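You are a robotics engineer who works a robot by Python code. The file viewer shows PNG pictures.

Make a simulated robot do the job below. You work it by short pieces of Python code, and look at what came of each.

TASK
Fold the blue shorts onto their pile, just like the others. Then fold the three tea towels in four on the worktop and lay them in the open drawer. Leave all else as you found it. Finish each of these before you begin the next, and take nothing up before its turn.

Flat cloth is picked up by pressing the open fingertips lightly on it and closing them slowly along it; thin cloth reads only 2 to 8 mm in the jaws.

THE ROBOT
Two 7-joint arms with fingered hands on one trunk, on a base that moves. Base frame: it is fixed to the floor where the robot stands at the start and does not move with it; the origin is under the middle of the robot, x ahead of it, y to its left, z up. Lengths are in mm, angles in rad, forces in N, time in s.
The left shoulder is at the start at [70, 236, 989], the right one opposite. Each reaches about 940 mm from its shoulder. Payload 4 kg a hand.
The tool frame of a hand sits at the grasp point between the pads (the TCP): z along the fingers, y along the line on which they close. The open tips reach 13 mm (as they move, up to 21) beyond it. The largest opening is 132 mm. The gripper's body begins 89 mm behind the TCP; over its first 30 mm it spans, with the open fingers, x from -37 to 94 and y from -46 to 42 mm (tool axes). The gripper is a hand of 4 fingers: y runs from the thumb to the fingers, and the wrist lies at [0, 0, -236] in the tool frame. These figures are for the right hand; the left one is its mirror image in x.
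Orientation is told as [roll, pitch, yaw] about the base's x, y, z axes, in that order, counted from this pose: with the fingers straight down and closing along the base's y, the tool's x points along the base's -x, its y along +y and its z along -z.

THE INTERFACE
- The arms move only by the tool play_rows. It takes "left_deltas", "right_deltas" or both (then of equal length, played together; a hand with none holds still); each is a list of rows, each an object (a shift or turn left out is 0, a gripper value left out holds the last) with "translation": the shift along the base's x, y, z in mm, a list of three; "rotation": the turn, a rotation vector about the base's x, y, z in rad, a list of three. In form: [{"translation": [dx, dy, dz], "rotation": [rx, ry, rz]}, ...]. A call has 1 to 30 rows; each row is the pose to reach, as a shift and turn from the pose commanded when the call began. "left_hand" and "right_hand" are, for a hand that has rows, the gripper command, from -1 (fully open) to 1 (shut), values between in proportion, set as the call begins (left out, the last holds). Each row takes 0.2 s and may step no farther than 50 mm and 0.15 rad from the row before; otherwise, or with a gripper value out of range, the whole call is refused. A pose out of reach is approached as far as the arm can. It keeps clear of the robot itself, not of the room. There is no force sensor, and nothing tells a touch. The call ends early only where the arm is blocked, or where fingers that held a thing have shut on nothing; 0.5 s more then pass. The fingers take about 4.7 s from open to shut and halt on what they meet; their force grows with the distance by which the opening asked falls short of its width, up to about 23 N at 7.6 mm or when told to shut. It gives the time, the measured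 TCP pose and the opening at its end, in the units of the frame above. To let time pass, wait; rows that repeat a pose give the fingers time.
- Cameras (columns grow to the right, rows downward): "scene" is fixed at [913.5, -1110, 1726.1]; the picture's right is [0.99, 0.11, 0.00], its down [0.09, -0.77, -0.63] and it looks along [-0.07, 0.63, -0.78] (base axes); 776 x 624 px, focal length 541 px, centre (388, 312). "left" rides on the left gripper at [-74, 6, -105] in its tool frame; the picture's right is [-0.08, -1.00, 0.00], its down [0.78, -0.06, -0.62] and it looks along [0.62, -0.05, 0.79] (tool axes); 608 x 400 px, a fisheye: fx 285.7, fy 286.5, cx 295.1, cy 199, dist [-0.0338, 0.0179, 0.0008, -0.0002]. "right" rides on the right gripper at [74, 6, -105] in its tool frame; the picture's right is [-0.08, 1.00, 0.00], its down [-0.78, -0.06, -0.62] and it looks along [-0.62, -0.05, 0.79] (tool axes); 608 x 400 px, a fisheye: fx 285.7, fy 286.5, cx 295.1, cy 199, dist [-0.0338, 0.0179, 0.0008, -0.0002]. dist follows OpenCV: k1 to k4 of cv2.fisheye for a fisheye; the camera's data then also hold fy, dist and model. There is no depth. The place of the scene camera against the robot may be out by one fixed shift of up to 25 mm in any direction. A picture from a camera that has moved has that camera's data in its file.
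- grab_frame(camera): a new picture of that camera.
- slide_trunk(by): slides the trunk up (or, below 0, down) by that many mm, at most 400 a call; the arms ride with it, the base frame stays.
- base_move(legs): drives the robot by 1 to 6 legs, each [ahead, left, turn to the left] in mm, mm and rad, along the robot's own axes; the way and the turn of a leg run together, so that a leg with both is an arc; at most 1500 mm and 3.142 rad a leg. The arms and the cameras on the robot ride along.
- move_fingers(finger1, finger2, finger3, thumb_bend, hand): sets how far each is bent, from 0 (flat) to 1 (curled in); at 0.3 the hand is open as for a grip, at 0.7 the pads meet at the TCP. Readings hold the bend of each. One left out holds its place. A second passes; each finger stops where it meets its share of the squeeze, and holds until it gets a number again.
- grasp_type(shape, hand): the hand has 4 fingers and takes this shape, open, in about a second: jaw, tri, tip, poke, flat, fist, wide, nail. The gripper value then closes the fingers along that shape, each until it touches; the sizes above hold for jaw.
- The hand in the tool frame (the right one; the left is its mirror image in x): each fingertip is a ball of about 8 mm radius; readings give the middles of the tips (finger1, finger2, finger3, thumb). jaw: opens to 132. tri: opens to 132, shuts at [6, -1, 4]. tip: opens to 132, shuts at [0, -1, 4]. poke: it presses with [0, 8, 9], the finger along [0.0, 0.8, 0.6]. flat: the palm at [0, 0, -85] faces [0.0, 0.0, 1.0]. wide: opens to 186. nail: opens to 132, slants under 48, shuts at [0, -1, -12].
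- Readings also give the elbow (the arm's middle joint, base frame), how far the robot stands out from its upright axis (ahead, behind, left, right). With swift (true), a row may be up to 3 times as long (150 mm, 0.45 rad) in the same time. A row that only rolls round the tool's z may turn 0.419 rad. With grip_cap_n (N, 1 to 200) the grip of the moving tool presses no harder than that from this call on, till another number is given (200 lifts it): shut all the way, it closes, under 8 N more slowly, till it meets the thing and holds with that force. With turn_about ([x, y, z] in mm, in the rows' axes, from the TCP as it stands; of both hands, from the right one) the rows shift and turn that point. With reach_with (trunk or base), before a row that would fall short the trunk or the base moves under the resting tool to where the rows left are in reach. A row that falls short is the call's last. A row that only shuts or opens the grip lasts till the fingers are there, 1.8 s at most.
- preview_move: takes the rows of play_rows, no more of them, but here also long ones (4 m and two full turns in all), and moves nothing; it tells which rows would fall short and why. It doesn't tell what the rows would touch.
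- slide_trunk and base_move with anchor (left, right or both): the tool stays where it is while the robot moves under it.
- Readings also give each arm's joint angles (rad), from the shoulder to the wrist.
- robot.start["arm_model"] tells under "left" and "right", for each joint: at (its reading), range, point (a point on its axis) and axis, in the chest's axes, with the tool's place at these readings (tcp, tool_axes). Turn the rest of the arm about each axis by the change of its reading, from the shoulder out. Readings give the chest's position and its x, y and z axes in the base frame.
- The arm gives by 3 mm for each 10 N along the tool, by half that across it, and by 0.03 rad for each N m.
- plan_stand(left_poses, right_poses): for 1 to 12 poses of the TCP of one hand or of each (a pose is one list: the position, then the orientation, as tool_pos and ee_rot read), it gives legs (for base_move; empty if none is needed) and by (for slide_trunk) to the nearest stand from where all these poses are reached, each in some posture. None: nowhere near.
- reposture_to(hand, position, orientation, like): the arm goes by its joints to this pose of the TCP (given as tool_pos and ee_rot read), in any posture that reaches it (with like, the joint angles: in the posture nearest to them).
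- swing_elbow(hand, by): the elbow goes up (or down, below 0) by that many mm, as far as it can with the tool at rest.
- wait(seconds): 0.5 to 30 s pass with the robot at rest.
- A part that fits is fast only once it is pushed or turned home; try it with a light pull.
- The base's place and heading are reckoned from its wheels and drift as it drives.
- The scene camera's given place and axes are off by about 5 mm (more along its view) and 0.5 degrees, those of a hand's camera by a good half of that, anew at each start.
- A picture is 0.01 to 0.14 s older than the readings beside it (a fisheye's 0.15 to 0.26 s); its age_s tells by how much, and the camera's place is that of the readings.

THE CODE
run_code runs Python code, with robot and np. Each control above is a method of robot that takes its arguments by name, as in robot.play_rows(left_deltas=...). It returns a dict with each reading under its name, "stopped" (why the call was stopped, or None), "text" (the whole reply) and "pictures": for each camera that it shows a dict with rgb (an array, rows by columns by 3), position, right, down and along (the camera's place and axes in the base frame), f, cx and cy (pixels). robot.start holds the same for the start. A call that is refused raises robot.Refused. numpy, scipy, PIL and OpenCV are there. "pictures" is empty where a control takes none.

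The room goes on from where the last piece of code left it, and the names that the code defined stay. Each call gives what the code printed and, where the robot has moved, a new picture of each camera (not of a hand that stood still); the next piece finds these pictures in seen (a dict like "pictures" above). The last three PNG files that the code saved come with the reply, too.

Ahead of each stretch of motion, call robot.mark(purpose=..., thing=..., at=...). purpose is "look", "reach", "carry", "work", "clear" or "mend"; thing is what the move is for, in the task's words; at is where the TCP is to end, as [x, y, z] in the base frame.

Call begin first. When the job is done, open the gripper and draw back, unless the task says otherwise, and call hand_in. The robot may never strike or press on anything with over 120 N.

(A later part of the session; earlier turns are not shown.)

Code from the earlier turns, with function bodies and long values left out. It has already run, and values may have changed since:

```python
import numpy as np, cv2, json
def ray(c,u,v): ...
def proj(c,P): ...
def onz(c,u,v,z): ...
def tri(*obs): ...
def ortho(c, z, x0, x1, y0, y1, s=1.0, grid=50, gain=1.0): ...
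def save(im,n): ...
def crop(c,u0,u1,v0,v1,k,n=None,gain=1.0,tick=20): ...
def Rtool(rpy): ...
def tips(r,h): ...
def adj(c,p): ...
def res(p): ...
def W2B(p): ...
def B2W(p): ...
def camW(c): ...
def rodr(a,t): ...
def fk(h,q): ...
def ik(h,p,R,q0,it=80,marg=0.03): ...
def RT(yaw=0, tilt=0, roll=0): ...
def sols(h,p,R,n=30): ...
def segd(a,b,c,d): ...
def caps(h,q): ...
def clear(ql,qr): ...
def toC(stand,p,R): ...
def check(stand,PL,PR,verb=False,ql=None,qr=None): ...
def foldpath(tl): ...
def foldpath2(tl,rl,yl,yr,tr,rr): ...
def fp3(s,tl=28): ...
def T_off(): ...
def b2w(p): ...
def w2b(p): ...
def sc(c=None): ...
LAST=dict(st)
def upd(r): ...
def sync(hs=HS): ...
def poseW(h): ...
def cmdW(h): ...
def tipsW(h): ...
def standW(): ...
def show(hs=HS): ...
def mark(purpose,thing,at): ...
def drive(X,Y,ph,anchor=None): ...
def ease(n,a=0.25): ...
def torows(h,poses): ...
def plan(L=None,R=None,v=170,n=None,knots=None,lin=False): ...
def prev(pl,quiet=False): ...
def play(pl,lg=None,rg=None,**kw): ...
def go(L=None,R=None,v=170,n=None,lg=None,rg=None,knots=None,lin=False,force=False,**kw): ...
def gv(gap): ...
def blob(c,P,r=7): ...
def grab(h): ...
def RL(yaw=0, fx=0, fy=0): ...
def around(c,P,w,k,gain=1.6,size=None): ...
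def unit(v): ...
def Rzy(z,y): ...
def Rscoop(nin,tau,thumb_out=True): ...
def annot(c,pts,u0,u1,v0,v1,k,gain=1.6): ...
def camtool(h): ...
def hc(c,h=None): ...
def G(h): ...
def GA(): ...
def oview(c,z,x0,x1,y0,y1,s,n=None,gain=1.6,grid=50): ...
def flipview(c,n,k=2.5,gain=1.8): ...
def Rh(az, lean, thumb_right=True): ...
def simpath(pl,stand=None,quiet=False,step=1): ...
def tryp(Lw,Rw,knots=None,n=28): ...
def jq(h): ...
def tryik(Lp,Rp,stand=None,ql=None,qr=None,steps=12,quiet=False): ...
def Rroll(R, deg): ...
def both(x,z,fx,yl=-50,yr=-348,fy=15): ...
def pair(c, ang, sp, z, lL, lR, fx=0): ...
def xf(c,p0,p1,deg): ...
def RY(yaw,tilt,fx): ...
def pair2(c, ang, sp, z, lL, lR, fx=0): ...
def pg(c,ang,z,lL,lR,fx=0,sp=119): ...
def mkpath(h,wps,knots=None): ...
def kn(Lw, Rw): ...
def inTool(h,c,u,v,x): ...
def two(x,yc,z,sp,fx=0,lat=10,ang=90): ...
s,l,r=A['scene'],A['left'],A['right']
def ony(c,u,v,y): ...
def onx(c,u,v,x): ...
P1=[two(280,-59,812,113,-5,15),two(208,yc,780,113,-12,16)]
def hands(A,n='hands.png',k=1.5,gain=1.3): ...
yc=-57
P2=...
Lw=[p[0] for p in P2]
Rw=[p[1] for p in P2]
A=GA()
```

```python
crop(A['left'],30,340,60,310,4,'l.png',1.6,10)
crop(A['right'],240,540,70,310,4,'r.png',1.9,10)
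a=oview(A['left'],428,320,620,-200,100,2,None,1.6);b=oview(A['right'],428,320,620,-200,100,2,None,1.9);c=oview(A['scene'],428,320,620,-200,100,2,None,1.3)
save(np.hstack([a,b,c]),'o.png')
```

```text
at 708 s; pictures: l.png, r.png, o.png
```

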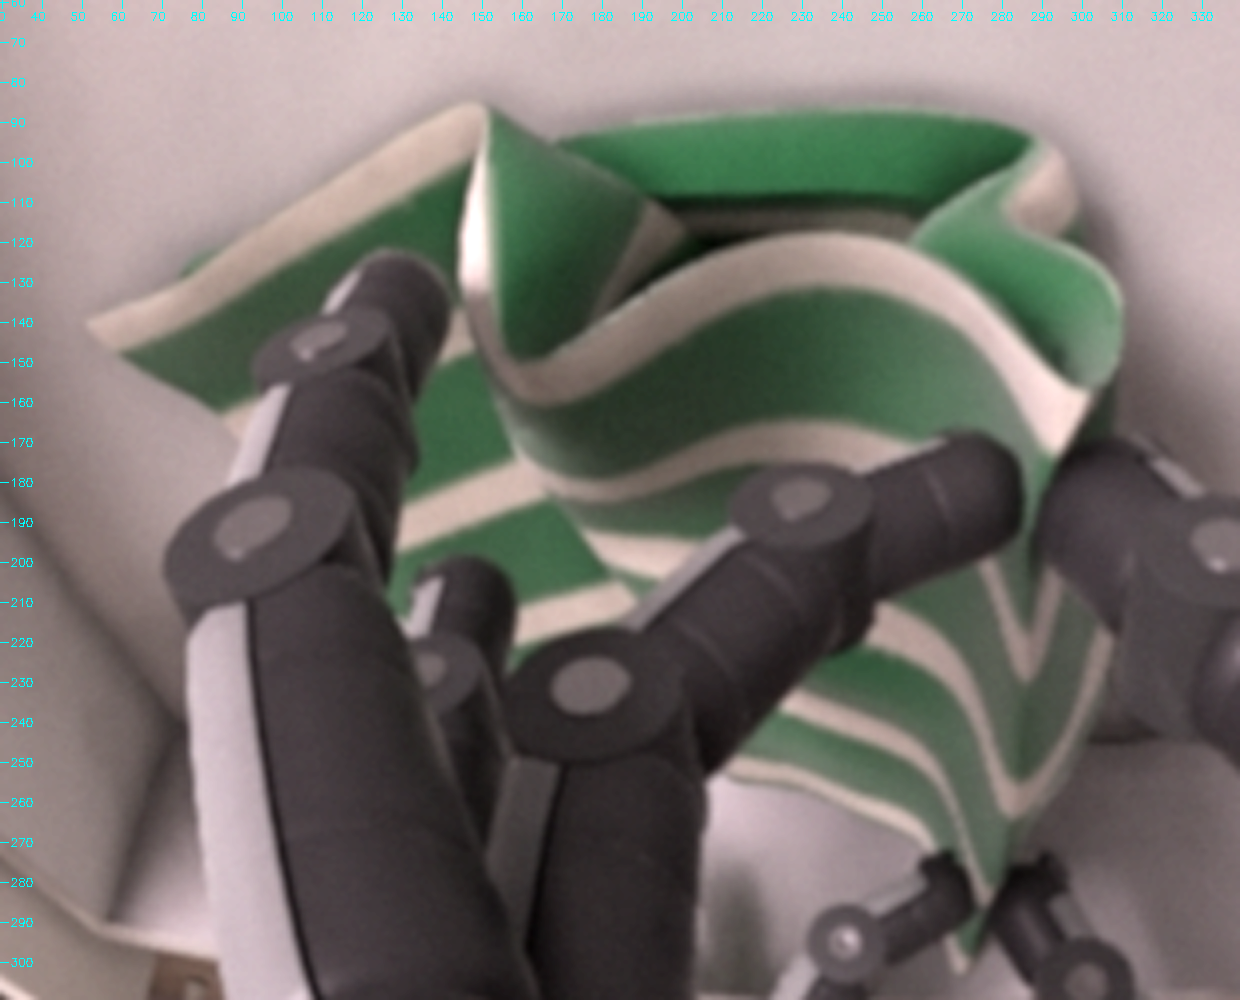

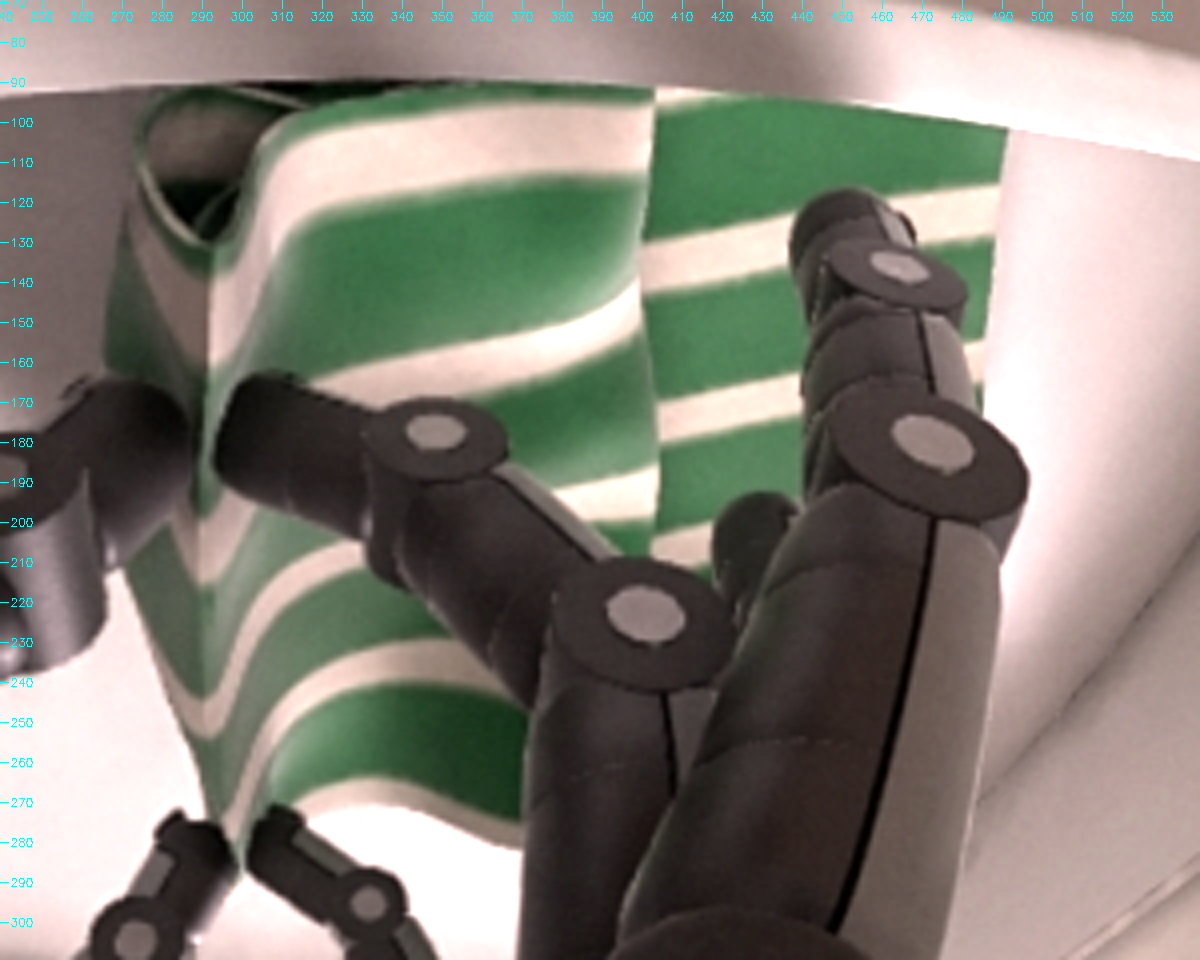

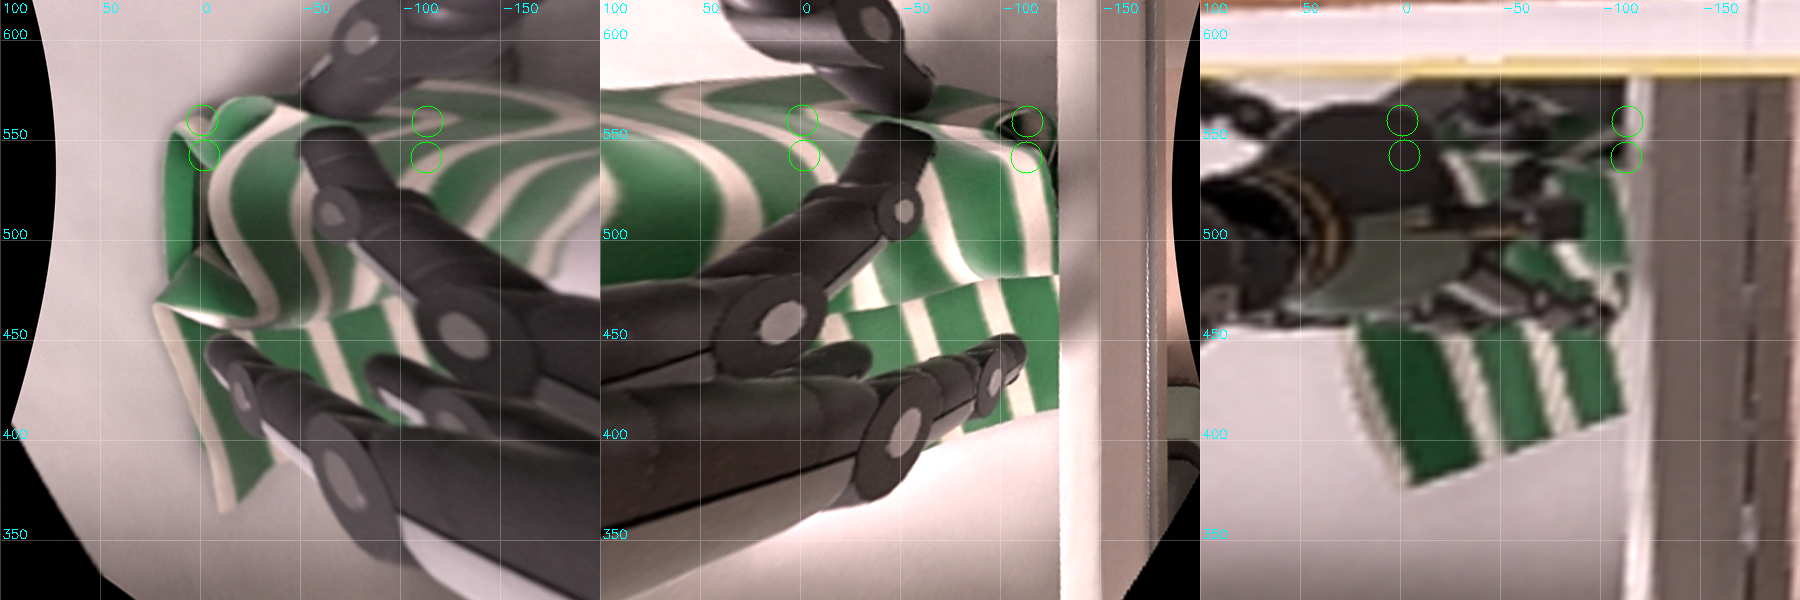

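```python
yc=-52
P1=[two(505,-56,590,113,4,12),two(430,-55,700,113,2,13),two(335,yc,785,113,-5,15),two(245,yc,785,113,-14,17),two(212,yc,745,113,-14,17),two(212,yc,705,113,-14,17)]
Lw=[p[0] for p in P1];Rw=[p[1] for p in P1]
ok=tryp(Lw,Rw,kn(Lw,Rw),n=30)
q=tryik(Lw,Rw)
```

```text
n 30 every row is in reach
[np.float64(0.0), np.float64(0.2)] clr 53 [ 1.65  0.35 -1.95  1.42 -1.01  0.17 -0.48] [ 1.71  0.34 -2.06  1.46 -0.92  0.2  -0.39]
[np.float64(0.0), np.float64(0.0)] clr 53 [ 1.83  0.51 -1.82  1.79 -1.17  0.23 -0.27] [ 1.91  0.48 -1.93  1.81 -1.07  0.26 -0.19]
[np.float64(0.0), np.float64(0.0)] clr 53 [ 1.95  0.62 -1.66  2.05 -1.28  0.45 -0.05] [ 2.04  0.59 -1.77  2.06 -1.16  0.47  0.03]
[np.float64(0.2), np.float64(0.2)] clr 53 [ 1.9   0.71 -1.57  2.27 -1.23  0.56  0.16] [ 2.    0.67 -1.68  2.27 -1.11  0.56  0.24]
[np.float64(0.1), np.float64(0.1)] clr 53 [ 1.83  0.73 -1.6   2.39 -1.18  0.43  0.23] [ 1.92  0.68 -1.71  2.39 -1.07  0.42  0.31]
[np.float64(0.0), np.float64(0.0)] clr 53 [ 1.75  0.72 -1.66  2.38 -1.16  0.32  0.18] [ 1.84  0.66 -1.77  2.38 -1.05  0.31  0.26]
at 708 s; pictures: scene
```

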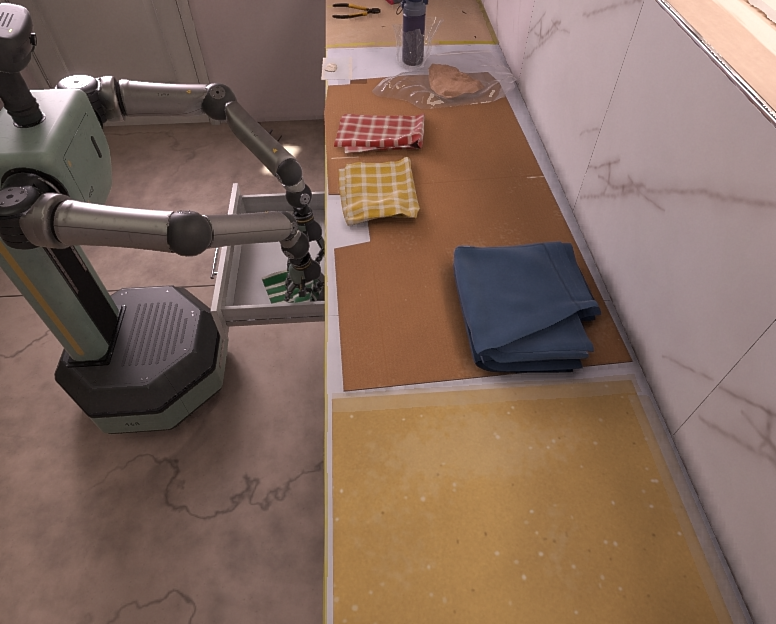

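```python
P1=[two(505,-56,590,113,4,12),two(430,-55,700,113,2,13),two(335,yc,785,113,-5,15),two(245,yc,787,113,-14,17),two(210,yc,755,113,-14,17),two(210,yc,715,113,-14,17)]
Lw=[p[0] for p in P1];Rw=[p[1] for p in P1]
mark('mend','green tea towel',[210,yc,715])
go(Lw,Rw,v=140,knots=kn(Lw,Rw))
show()
A=GA();hands(A)
crop(A['scene'],130,345,150,345,5,'s.png',1.3,10);
```

```text
left W [209.7   4.6 714.6] cmd [210.    4.5 715. ] z [-0.24 -0.3  -0.92] y [-0.97  0.    0.25] gap 1.1 q [ 1.81  0.72 -1.69  2.41 -1.12  0.35  0.22]
right W [ 209.8 -108.4  714.3] cmd [ 210.  -108.5  715. ] z [-0.23  0.29 -0.93] y [-0.97  0.    0.25] gap 7.8 q [ 1.88  0.66 -1.77  2.4  -1.03  0.33  0.3 ]
stand [-92.5 -64.1   0.8 969.1] t 712.9
at 715 s; pictures: scene, right, left, hands.png, s.png
```

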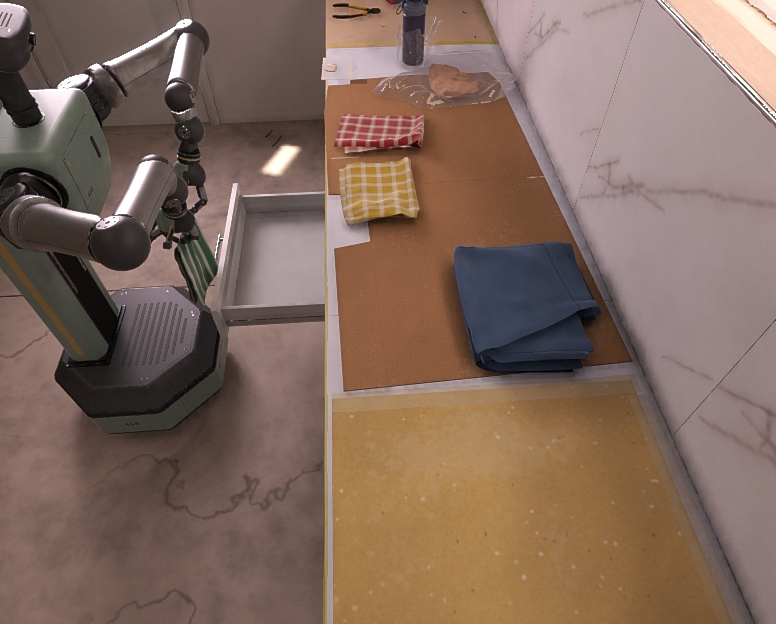

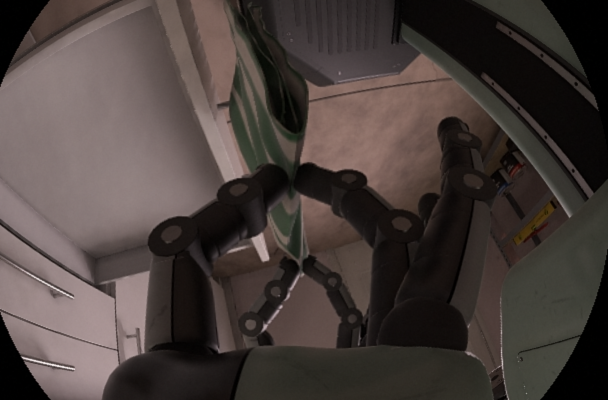

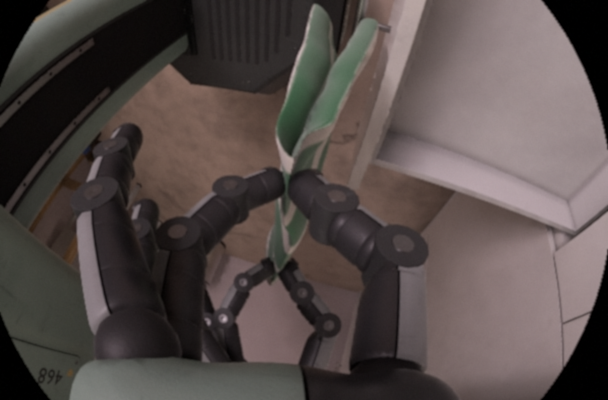

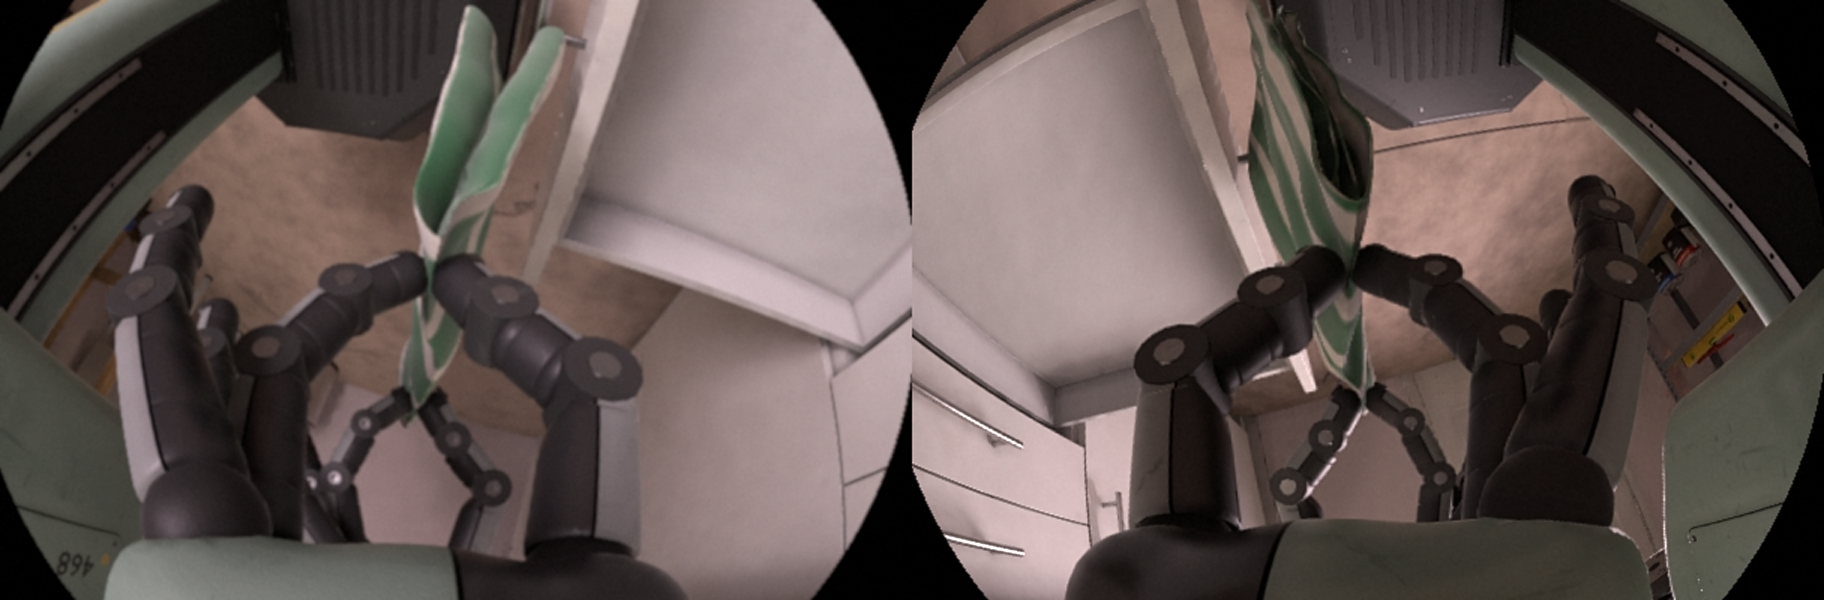

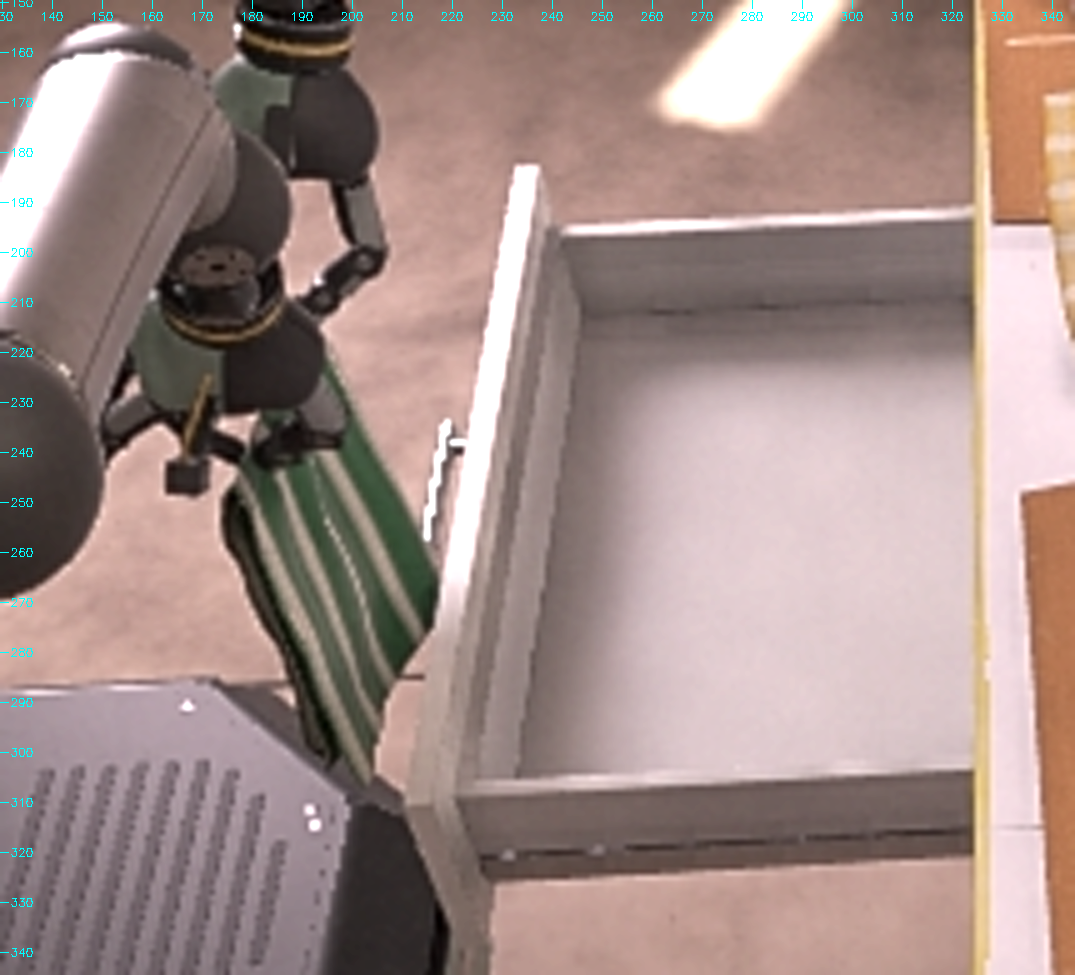

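```python
yc=-52
P2=[two(265,yc,700,113,-12,16),two(325,yc,675,113,-10,15),two(375,yc,625,113,-10,14),two(402,yc,570,113,-10,13),two(425,yc,527,113,-10,12),two(472,yc,497,113,-6,12),two(525,yc,478,113,-1,11),two(566,yc,466,113,3,10)]
Lw=[p[0] for p in P2];Rw=[p[1] for p in P2]
mark('carry','green tea towel',[566,yc,466])
go(Lw,Rw,v=120,knots=kn(Lw,Rw))
show()
A=GA();hands(A)
a=oview(A['left'],428,300,640,-200,100,2,None,1.6);b=oview(A['right'],428,300,640,-200,100,2,None,1.9);c=oview(A['scene'],428,300,640,-200,100,2,None,1.3)
save(np.hstack([a,b,c]),'o.png')
```

```text
left W [566.4   4.1 465.5] cmd [566.    4.5 466. ] z [ 0.05 -0.18 -0.98] y [-1.    0.   -0.05] gap 1.1 q [ 1.42  0.09 -2.11  0.83 -0.88  0.32 -0.69]
right W [ 566.8 -108.6  465.2] cmd [ 566.  -108.5  466. ] z [ 0.06  0.17 -0.98] y [-1.    0.01 -0.06] gap 7.8 q [ 1.46  0.07 -2.22  0.88 -0.79  0.36 -0.56]
stand [-92.5 -64.1   0.8 969.5] t 720.9
at 721 s; pictures: scene, right, left, hands.png, o.png
```

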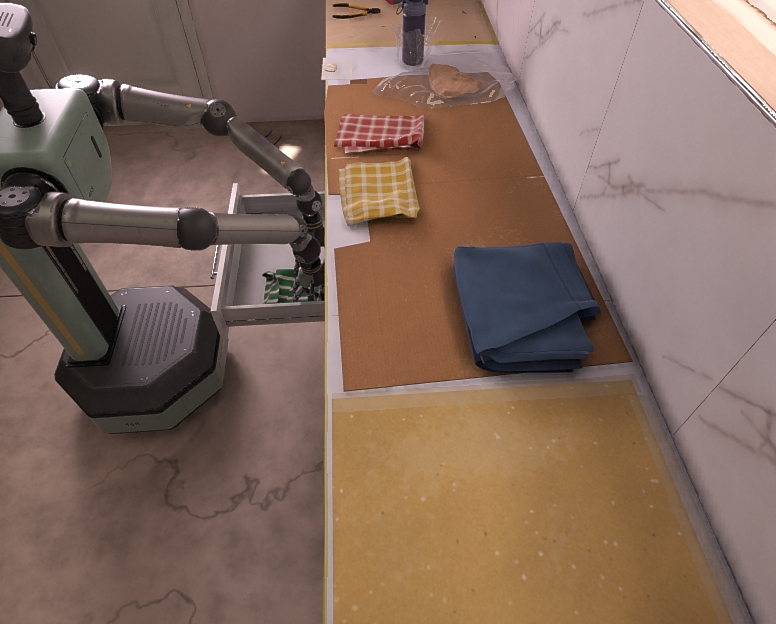

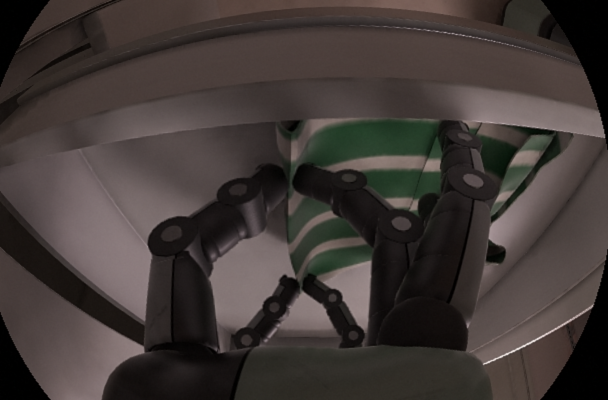

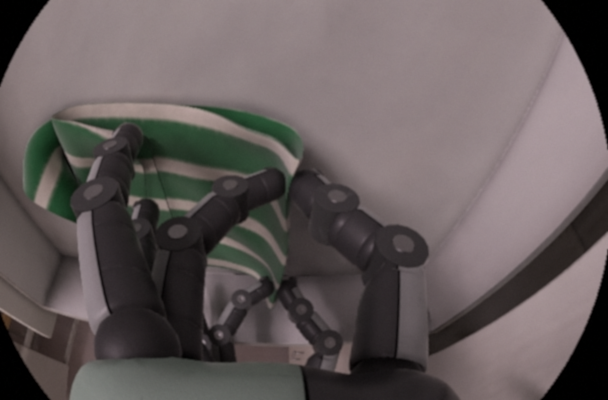

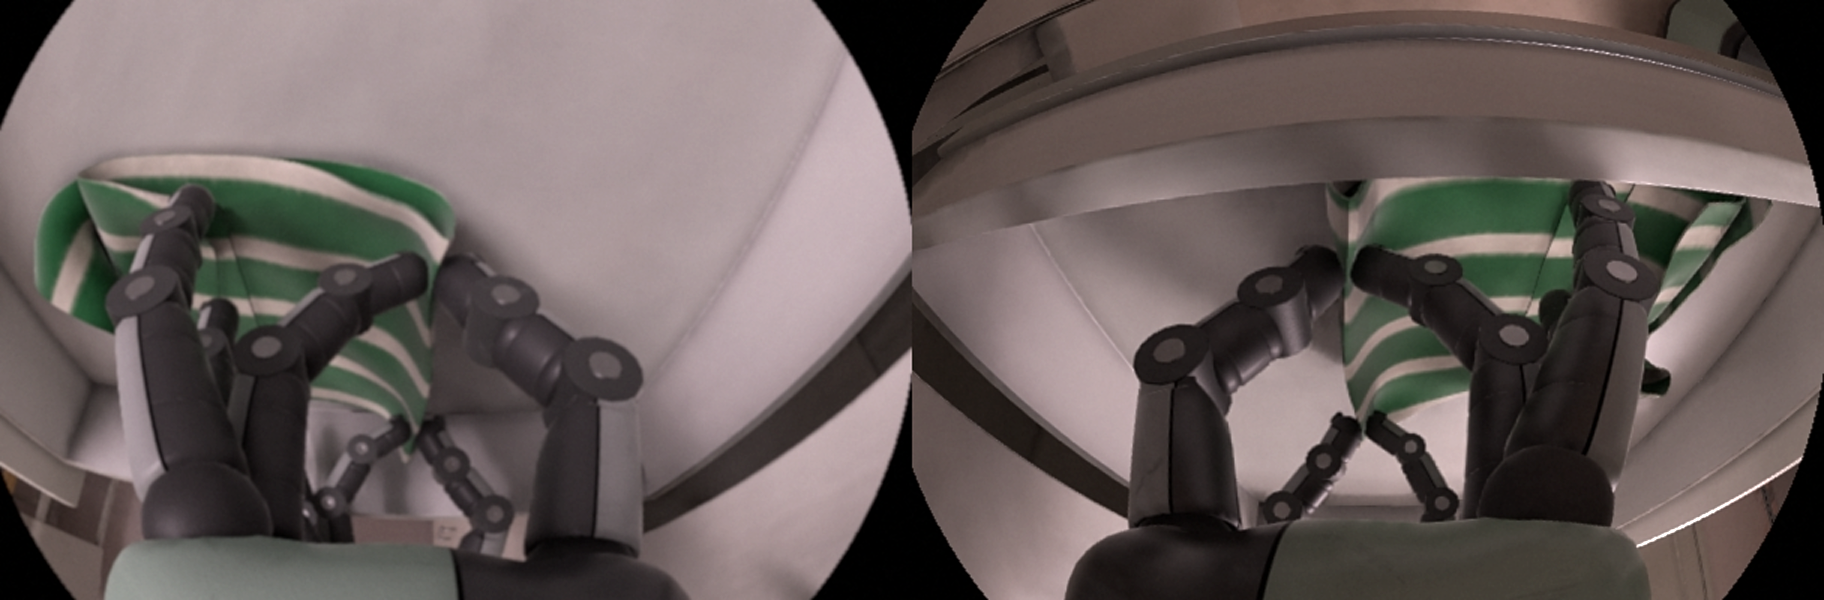

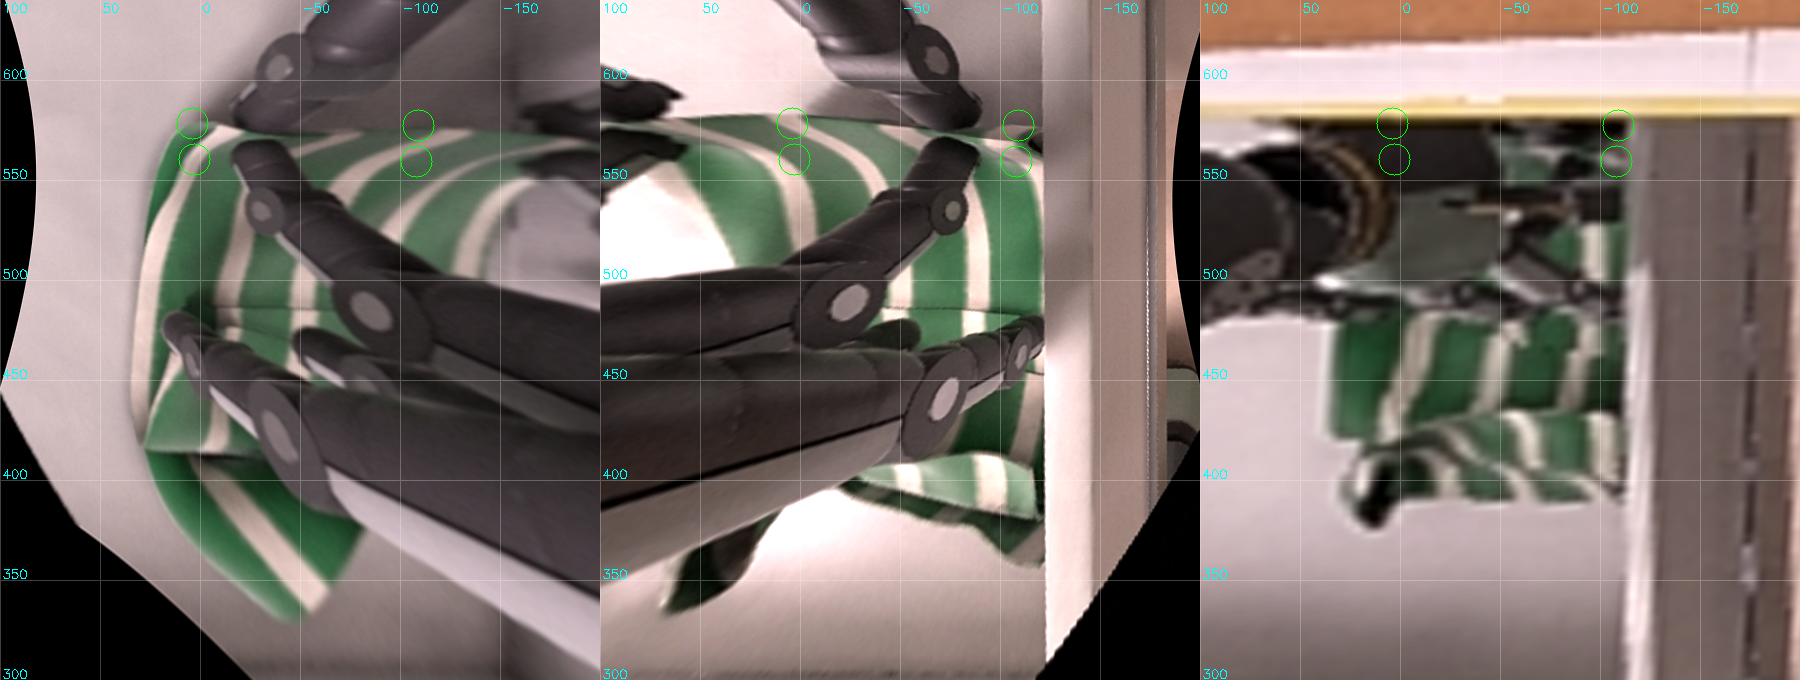

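```python
P1=[two(515,yc,560,113,3,12),two(430,yc,690,113,2,13),two(335,yc,783,113,-5,15),two(250,yc,785,113,-14,17),two(214,yc,755,113,-14,17),two(214,yc,720,113,-14,17)]
Lw=[p[0] for p in P1];Rw=[p[1] for p in P1]
mark('mend','green tea towel',[214,yc,720])
go(Lw,Rw,v=140,knots=kn(Lw,Rw))
show()
A=GA();hands(A)
P2=[two(268,yc,706,113,-12,16),two(335,yc,680,113,-8,15),two(402,yc,632,113,-3,13),two(468,yc,576,113,3,12),two(532,yc,526,113,9,11),two(585,yc,492,113,14,10),two(606,yc,482,113,15,10)]
Lw=[p[0] for p in P2];Rw=[p[1] for p in P2]
tryp(Lw,Rw,kn(Lw,Rw),n=30)
# dome of the thumb base as the scene camera shows it
crop(A['scene'],130,345,150,345,5,'s.png',1.3,10);
```

```text
left W [213.8   4.8 718.5] cmd [214.    4.5 720. ] z [-0.23 -0.29 -0.93] y [-0.97  0.    0.24] gap 1.1 q [ 1.81  0.72 -1.68  2.4  -1.13  0.36  0.21]
right W [ 214.2 -108.5  718.6] cmd [ 214.  -108.5  720. ] z [-0.23  0.3  -0.93] y [-0.97  0.    0.24] gap 7.8 q [ 1.9   0.67 -1.77  2.4  -1.03  0.34  0.29]
stand [-92.5 -64.1   0.8 969. ] t 726.1
n 30 every row is in reach
at 729 s; pictures: scene, right, left, hands.png, s.png
```

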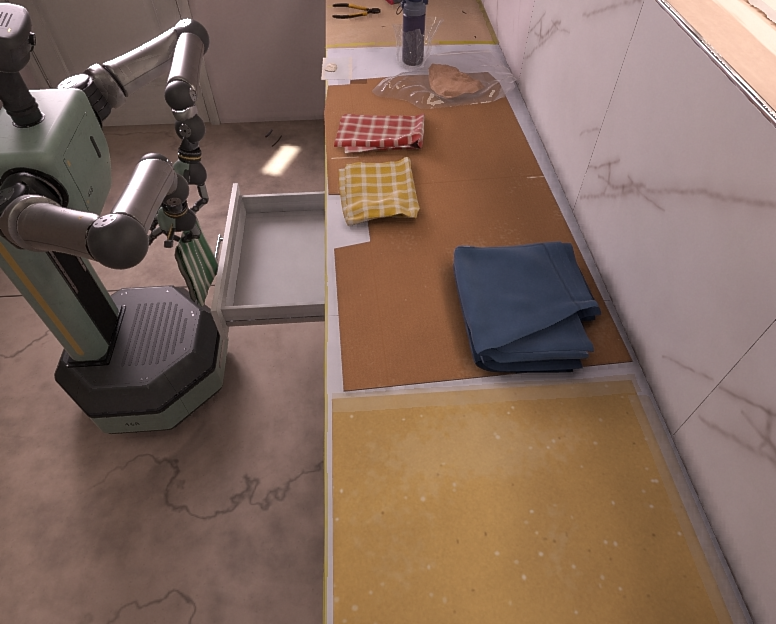

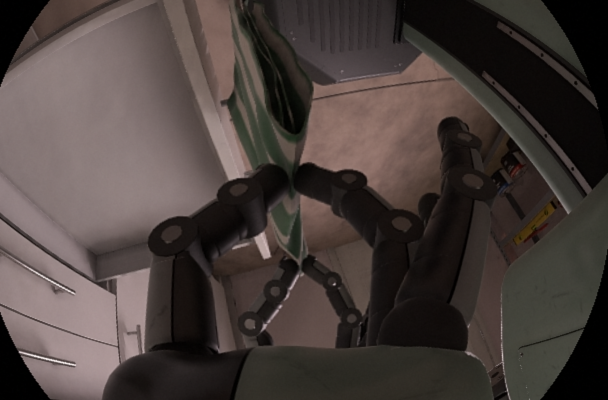

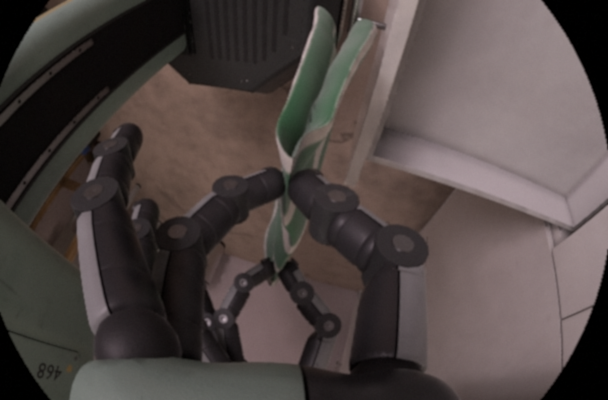

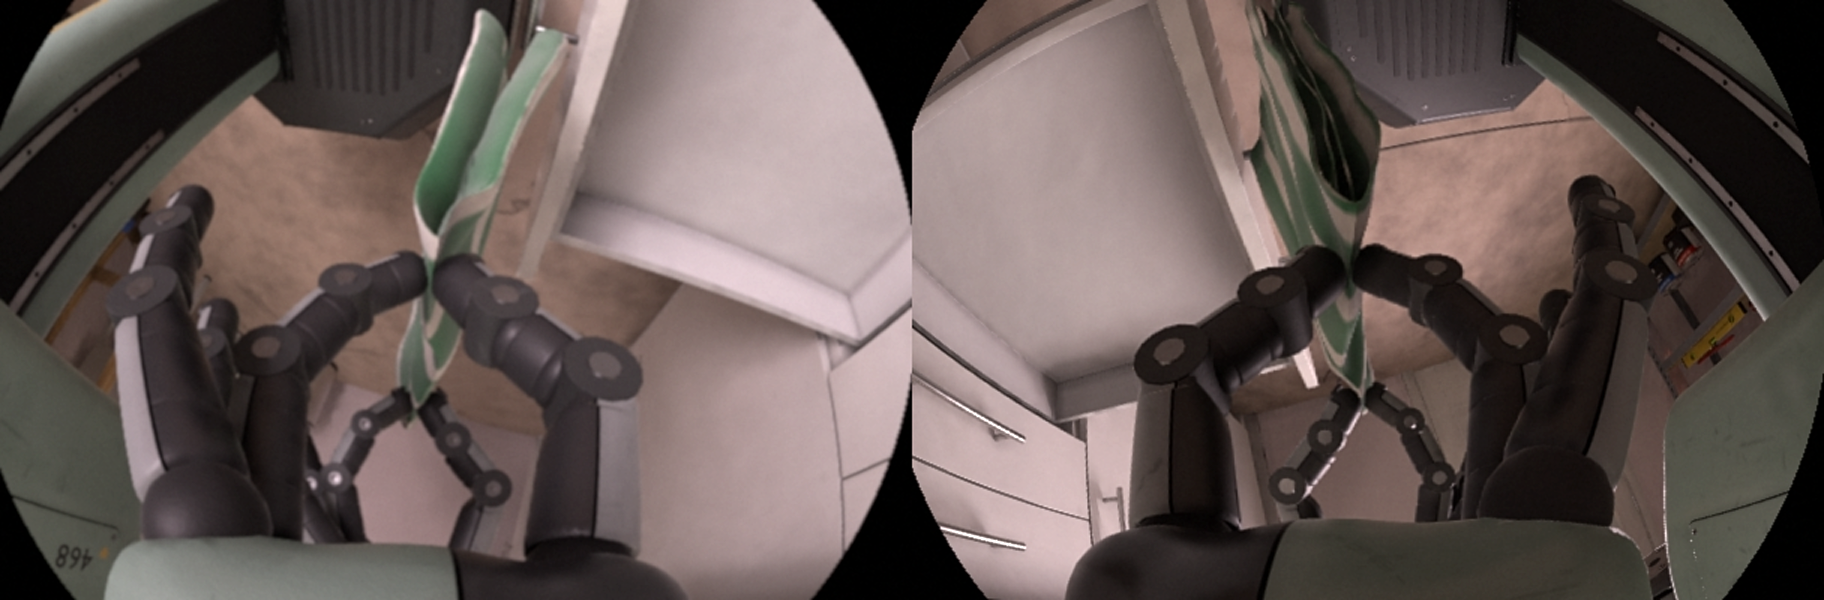

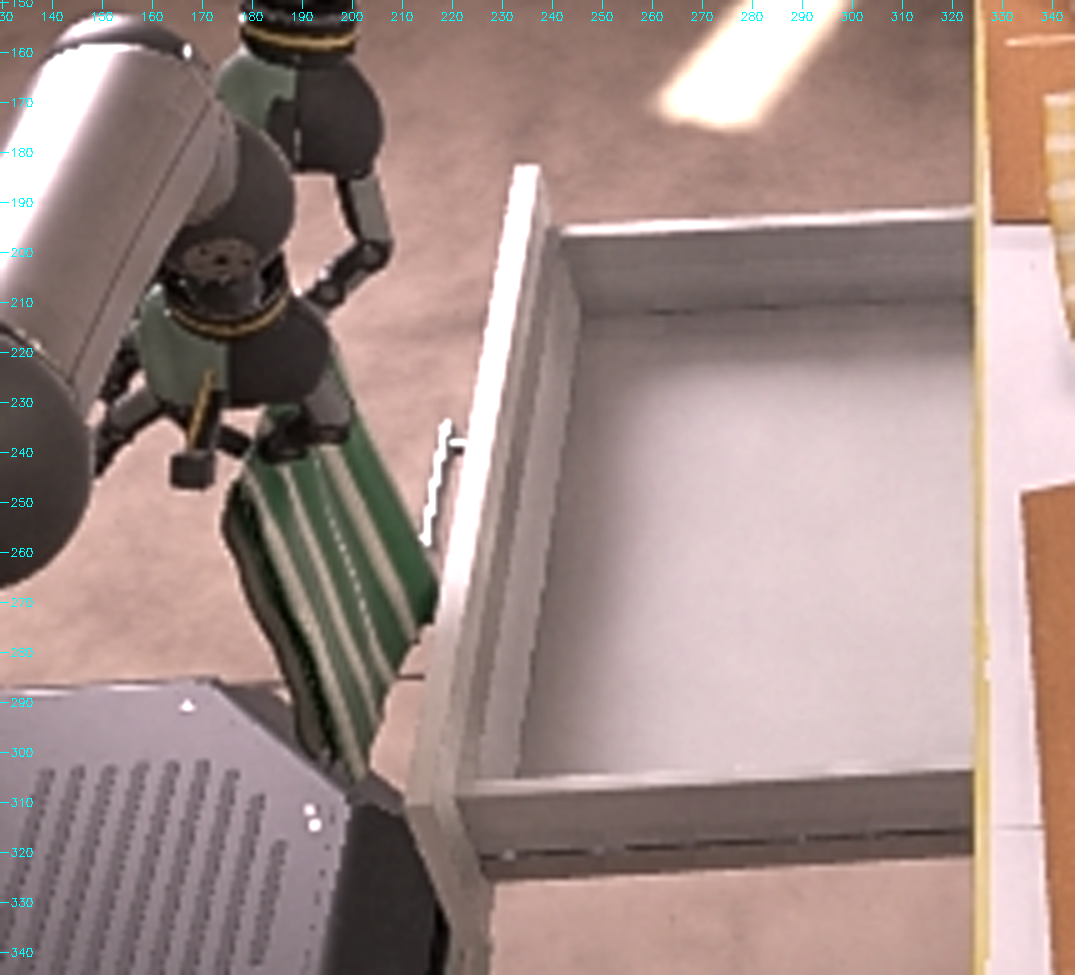

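```python
mark('carry','green tea towel',[606,yc,482])
go(Lw,Rw,v=150,knots=kn(Lw,Rw))
show()
A=GA();hands(A)
a=oview(A['left'],428,300,660,-200,100,2,None,1.6);b=oview(A['right'],428,300,660,-200,100,2,None,1.9);c=oview(A['scene'],428,300,660,-200,100,2,None,1.3)
save(np.hstack([a,b,c]),'o.png')
```

```text
left W [606.6   4.  481.2] cmd [606.    4.5 482. ] z [ 0.25 -0.18 -0.95] y [-0.97  0.   -0.25] gap 1.1 q [ 1.44  0.16 -2.06  0.95 -0.77  0.09 -0.7 ]
right W [ 606.8 -108.7  480.9] cmd [ 606.  -108.5  482. ] z [ 0.25  0.18 -0.95] y [-0.97  0.   -0.26] gap 7.8 q [ 1.47  0.14 -2.15  0.98 -0.71  0.11 -0.59]
stand [-92.5 -64.1   0.8 970.4] t 733.2
at 733 s; pictures: scene, right, left, hands.png, o.png
```

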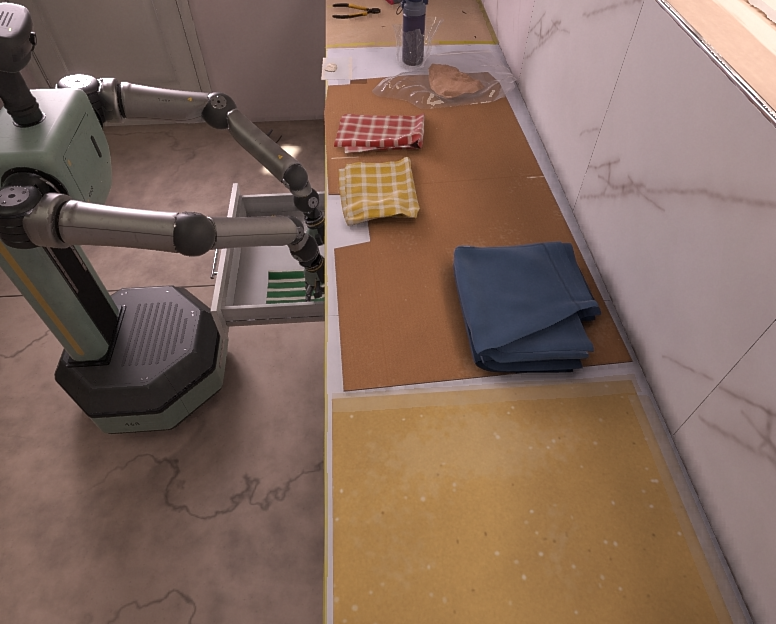

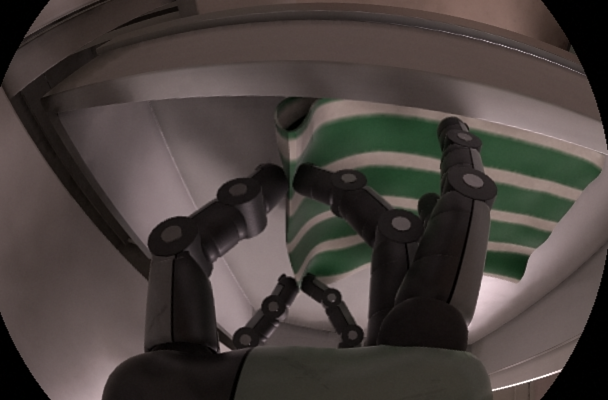

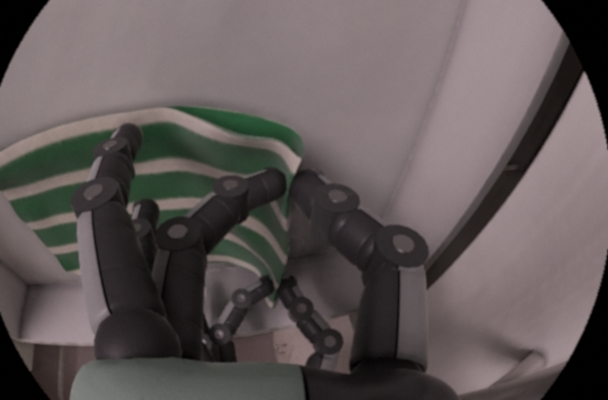

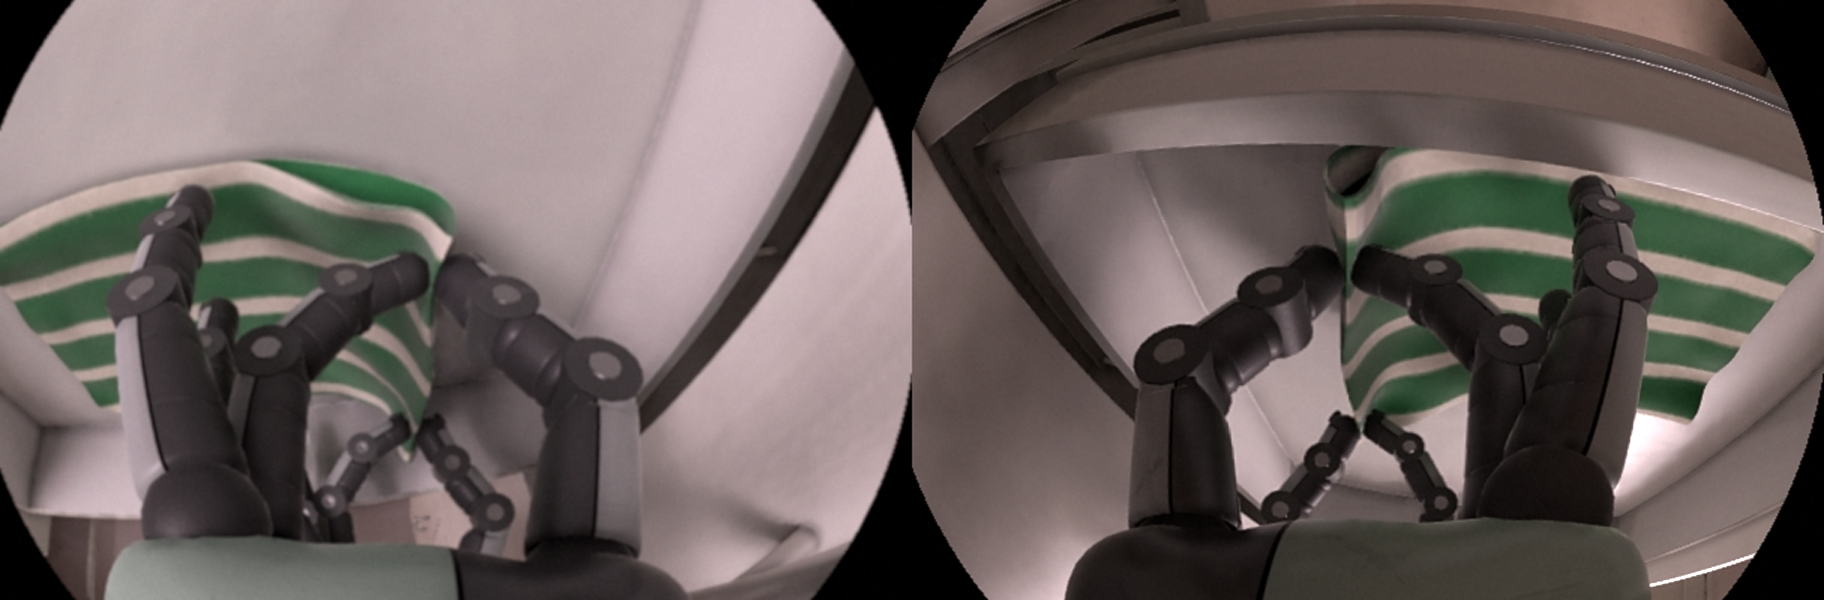

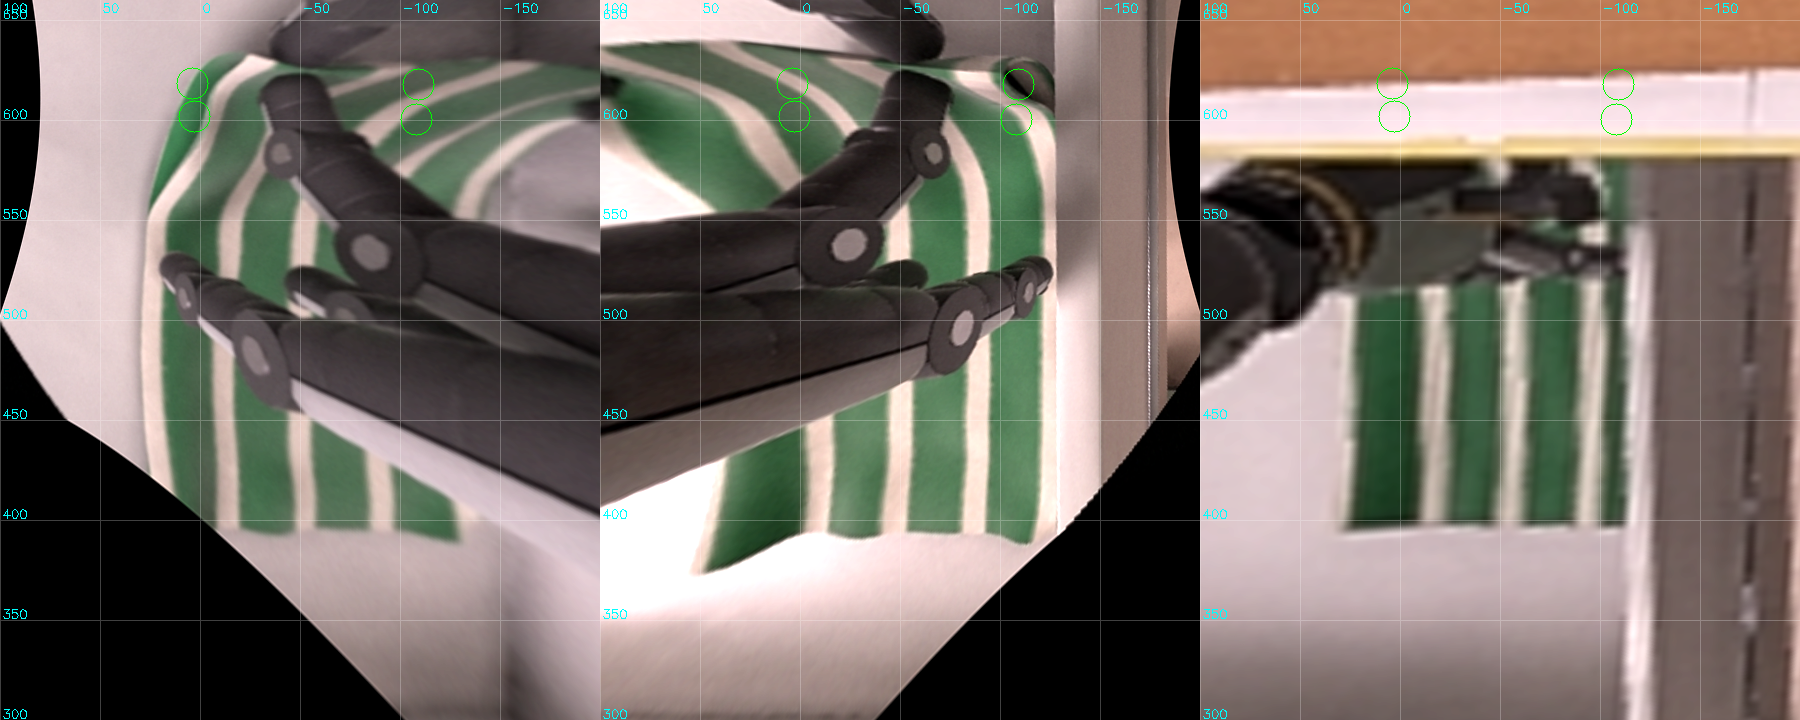

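```python
p=two(613,yc,469,113,15,10)
mark('carry','green tea towel',[613,yc,469])
go([p[0]],[p[1]],n=3)
mark('clear','green tea towel',[500,yc,640])
go([p[0]],[p[1]],n=4,lg=gv(24),rg=gv(24))
P=[two(606,yc,497,113,16,10),two(570,yc,545,113,14,10),two(500,yc,630,120,8,11)]
Lw=[p[0] for p in P];Rw=[p[1] for p in P]
go(Lw,Rw,v=140,knots=kn(Lw,Rw))
show()
A=GA();hands(A)
a=oview(A['left'],428,300,700,-200,100,2,None,1.6);b=oview(A['right'],428,300,700,-200,100,2,None,1.9);c=oview(A['scene'],428,300,700,-200,100,2,None,1.3)
save(np.hstack([a,b,c]),'o.png')
```

```text
left W [500.    7.8 629.3] cmd [500.   8. 630.] z [ 0.13 -0.19 -0.97] y [-0.99  0.01 -0.14] gap 25.9 q [ 1.74  0.42 -1.93  1.6  -1.04  0.09 -0.41]
right W [ 500.1 -112.5  629.3] cmd [ 500. -112.  630.] z [ 0.14  0.19 -0.97] y [-0.99  0.01 -0.14] gap 24.0 q [ 1.8   0.38 -2.03  1.62 -0.96  0.11 -0.31]
stand [-92.5 -64.1   0.8 969.5] t 738.4
at 738 s; pictures: scene, right, left, hands.png, o.png
```

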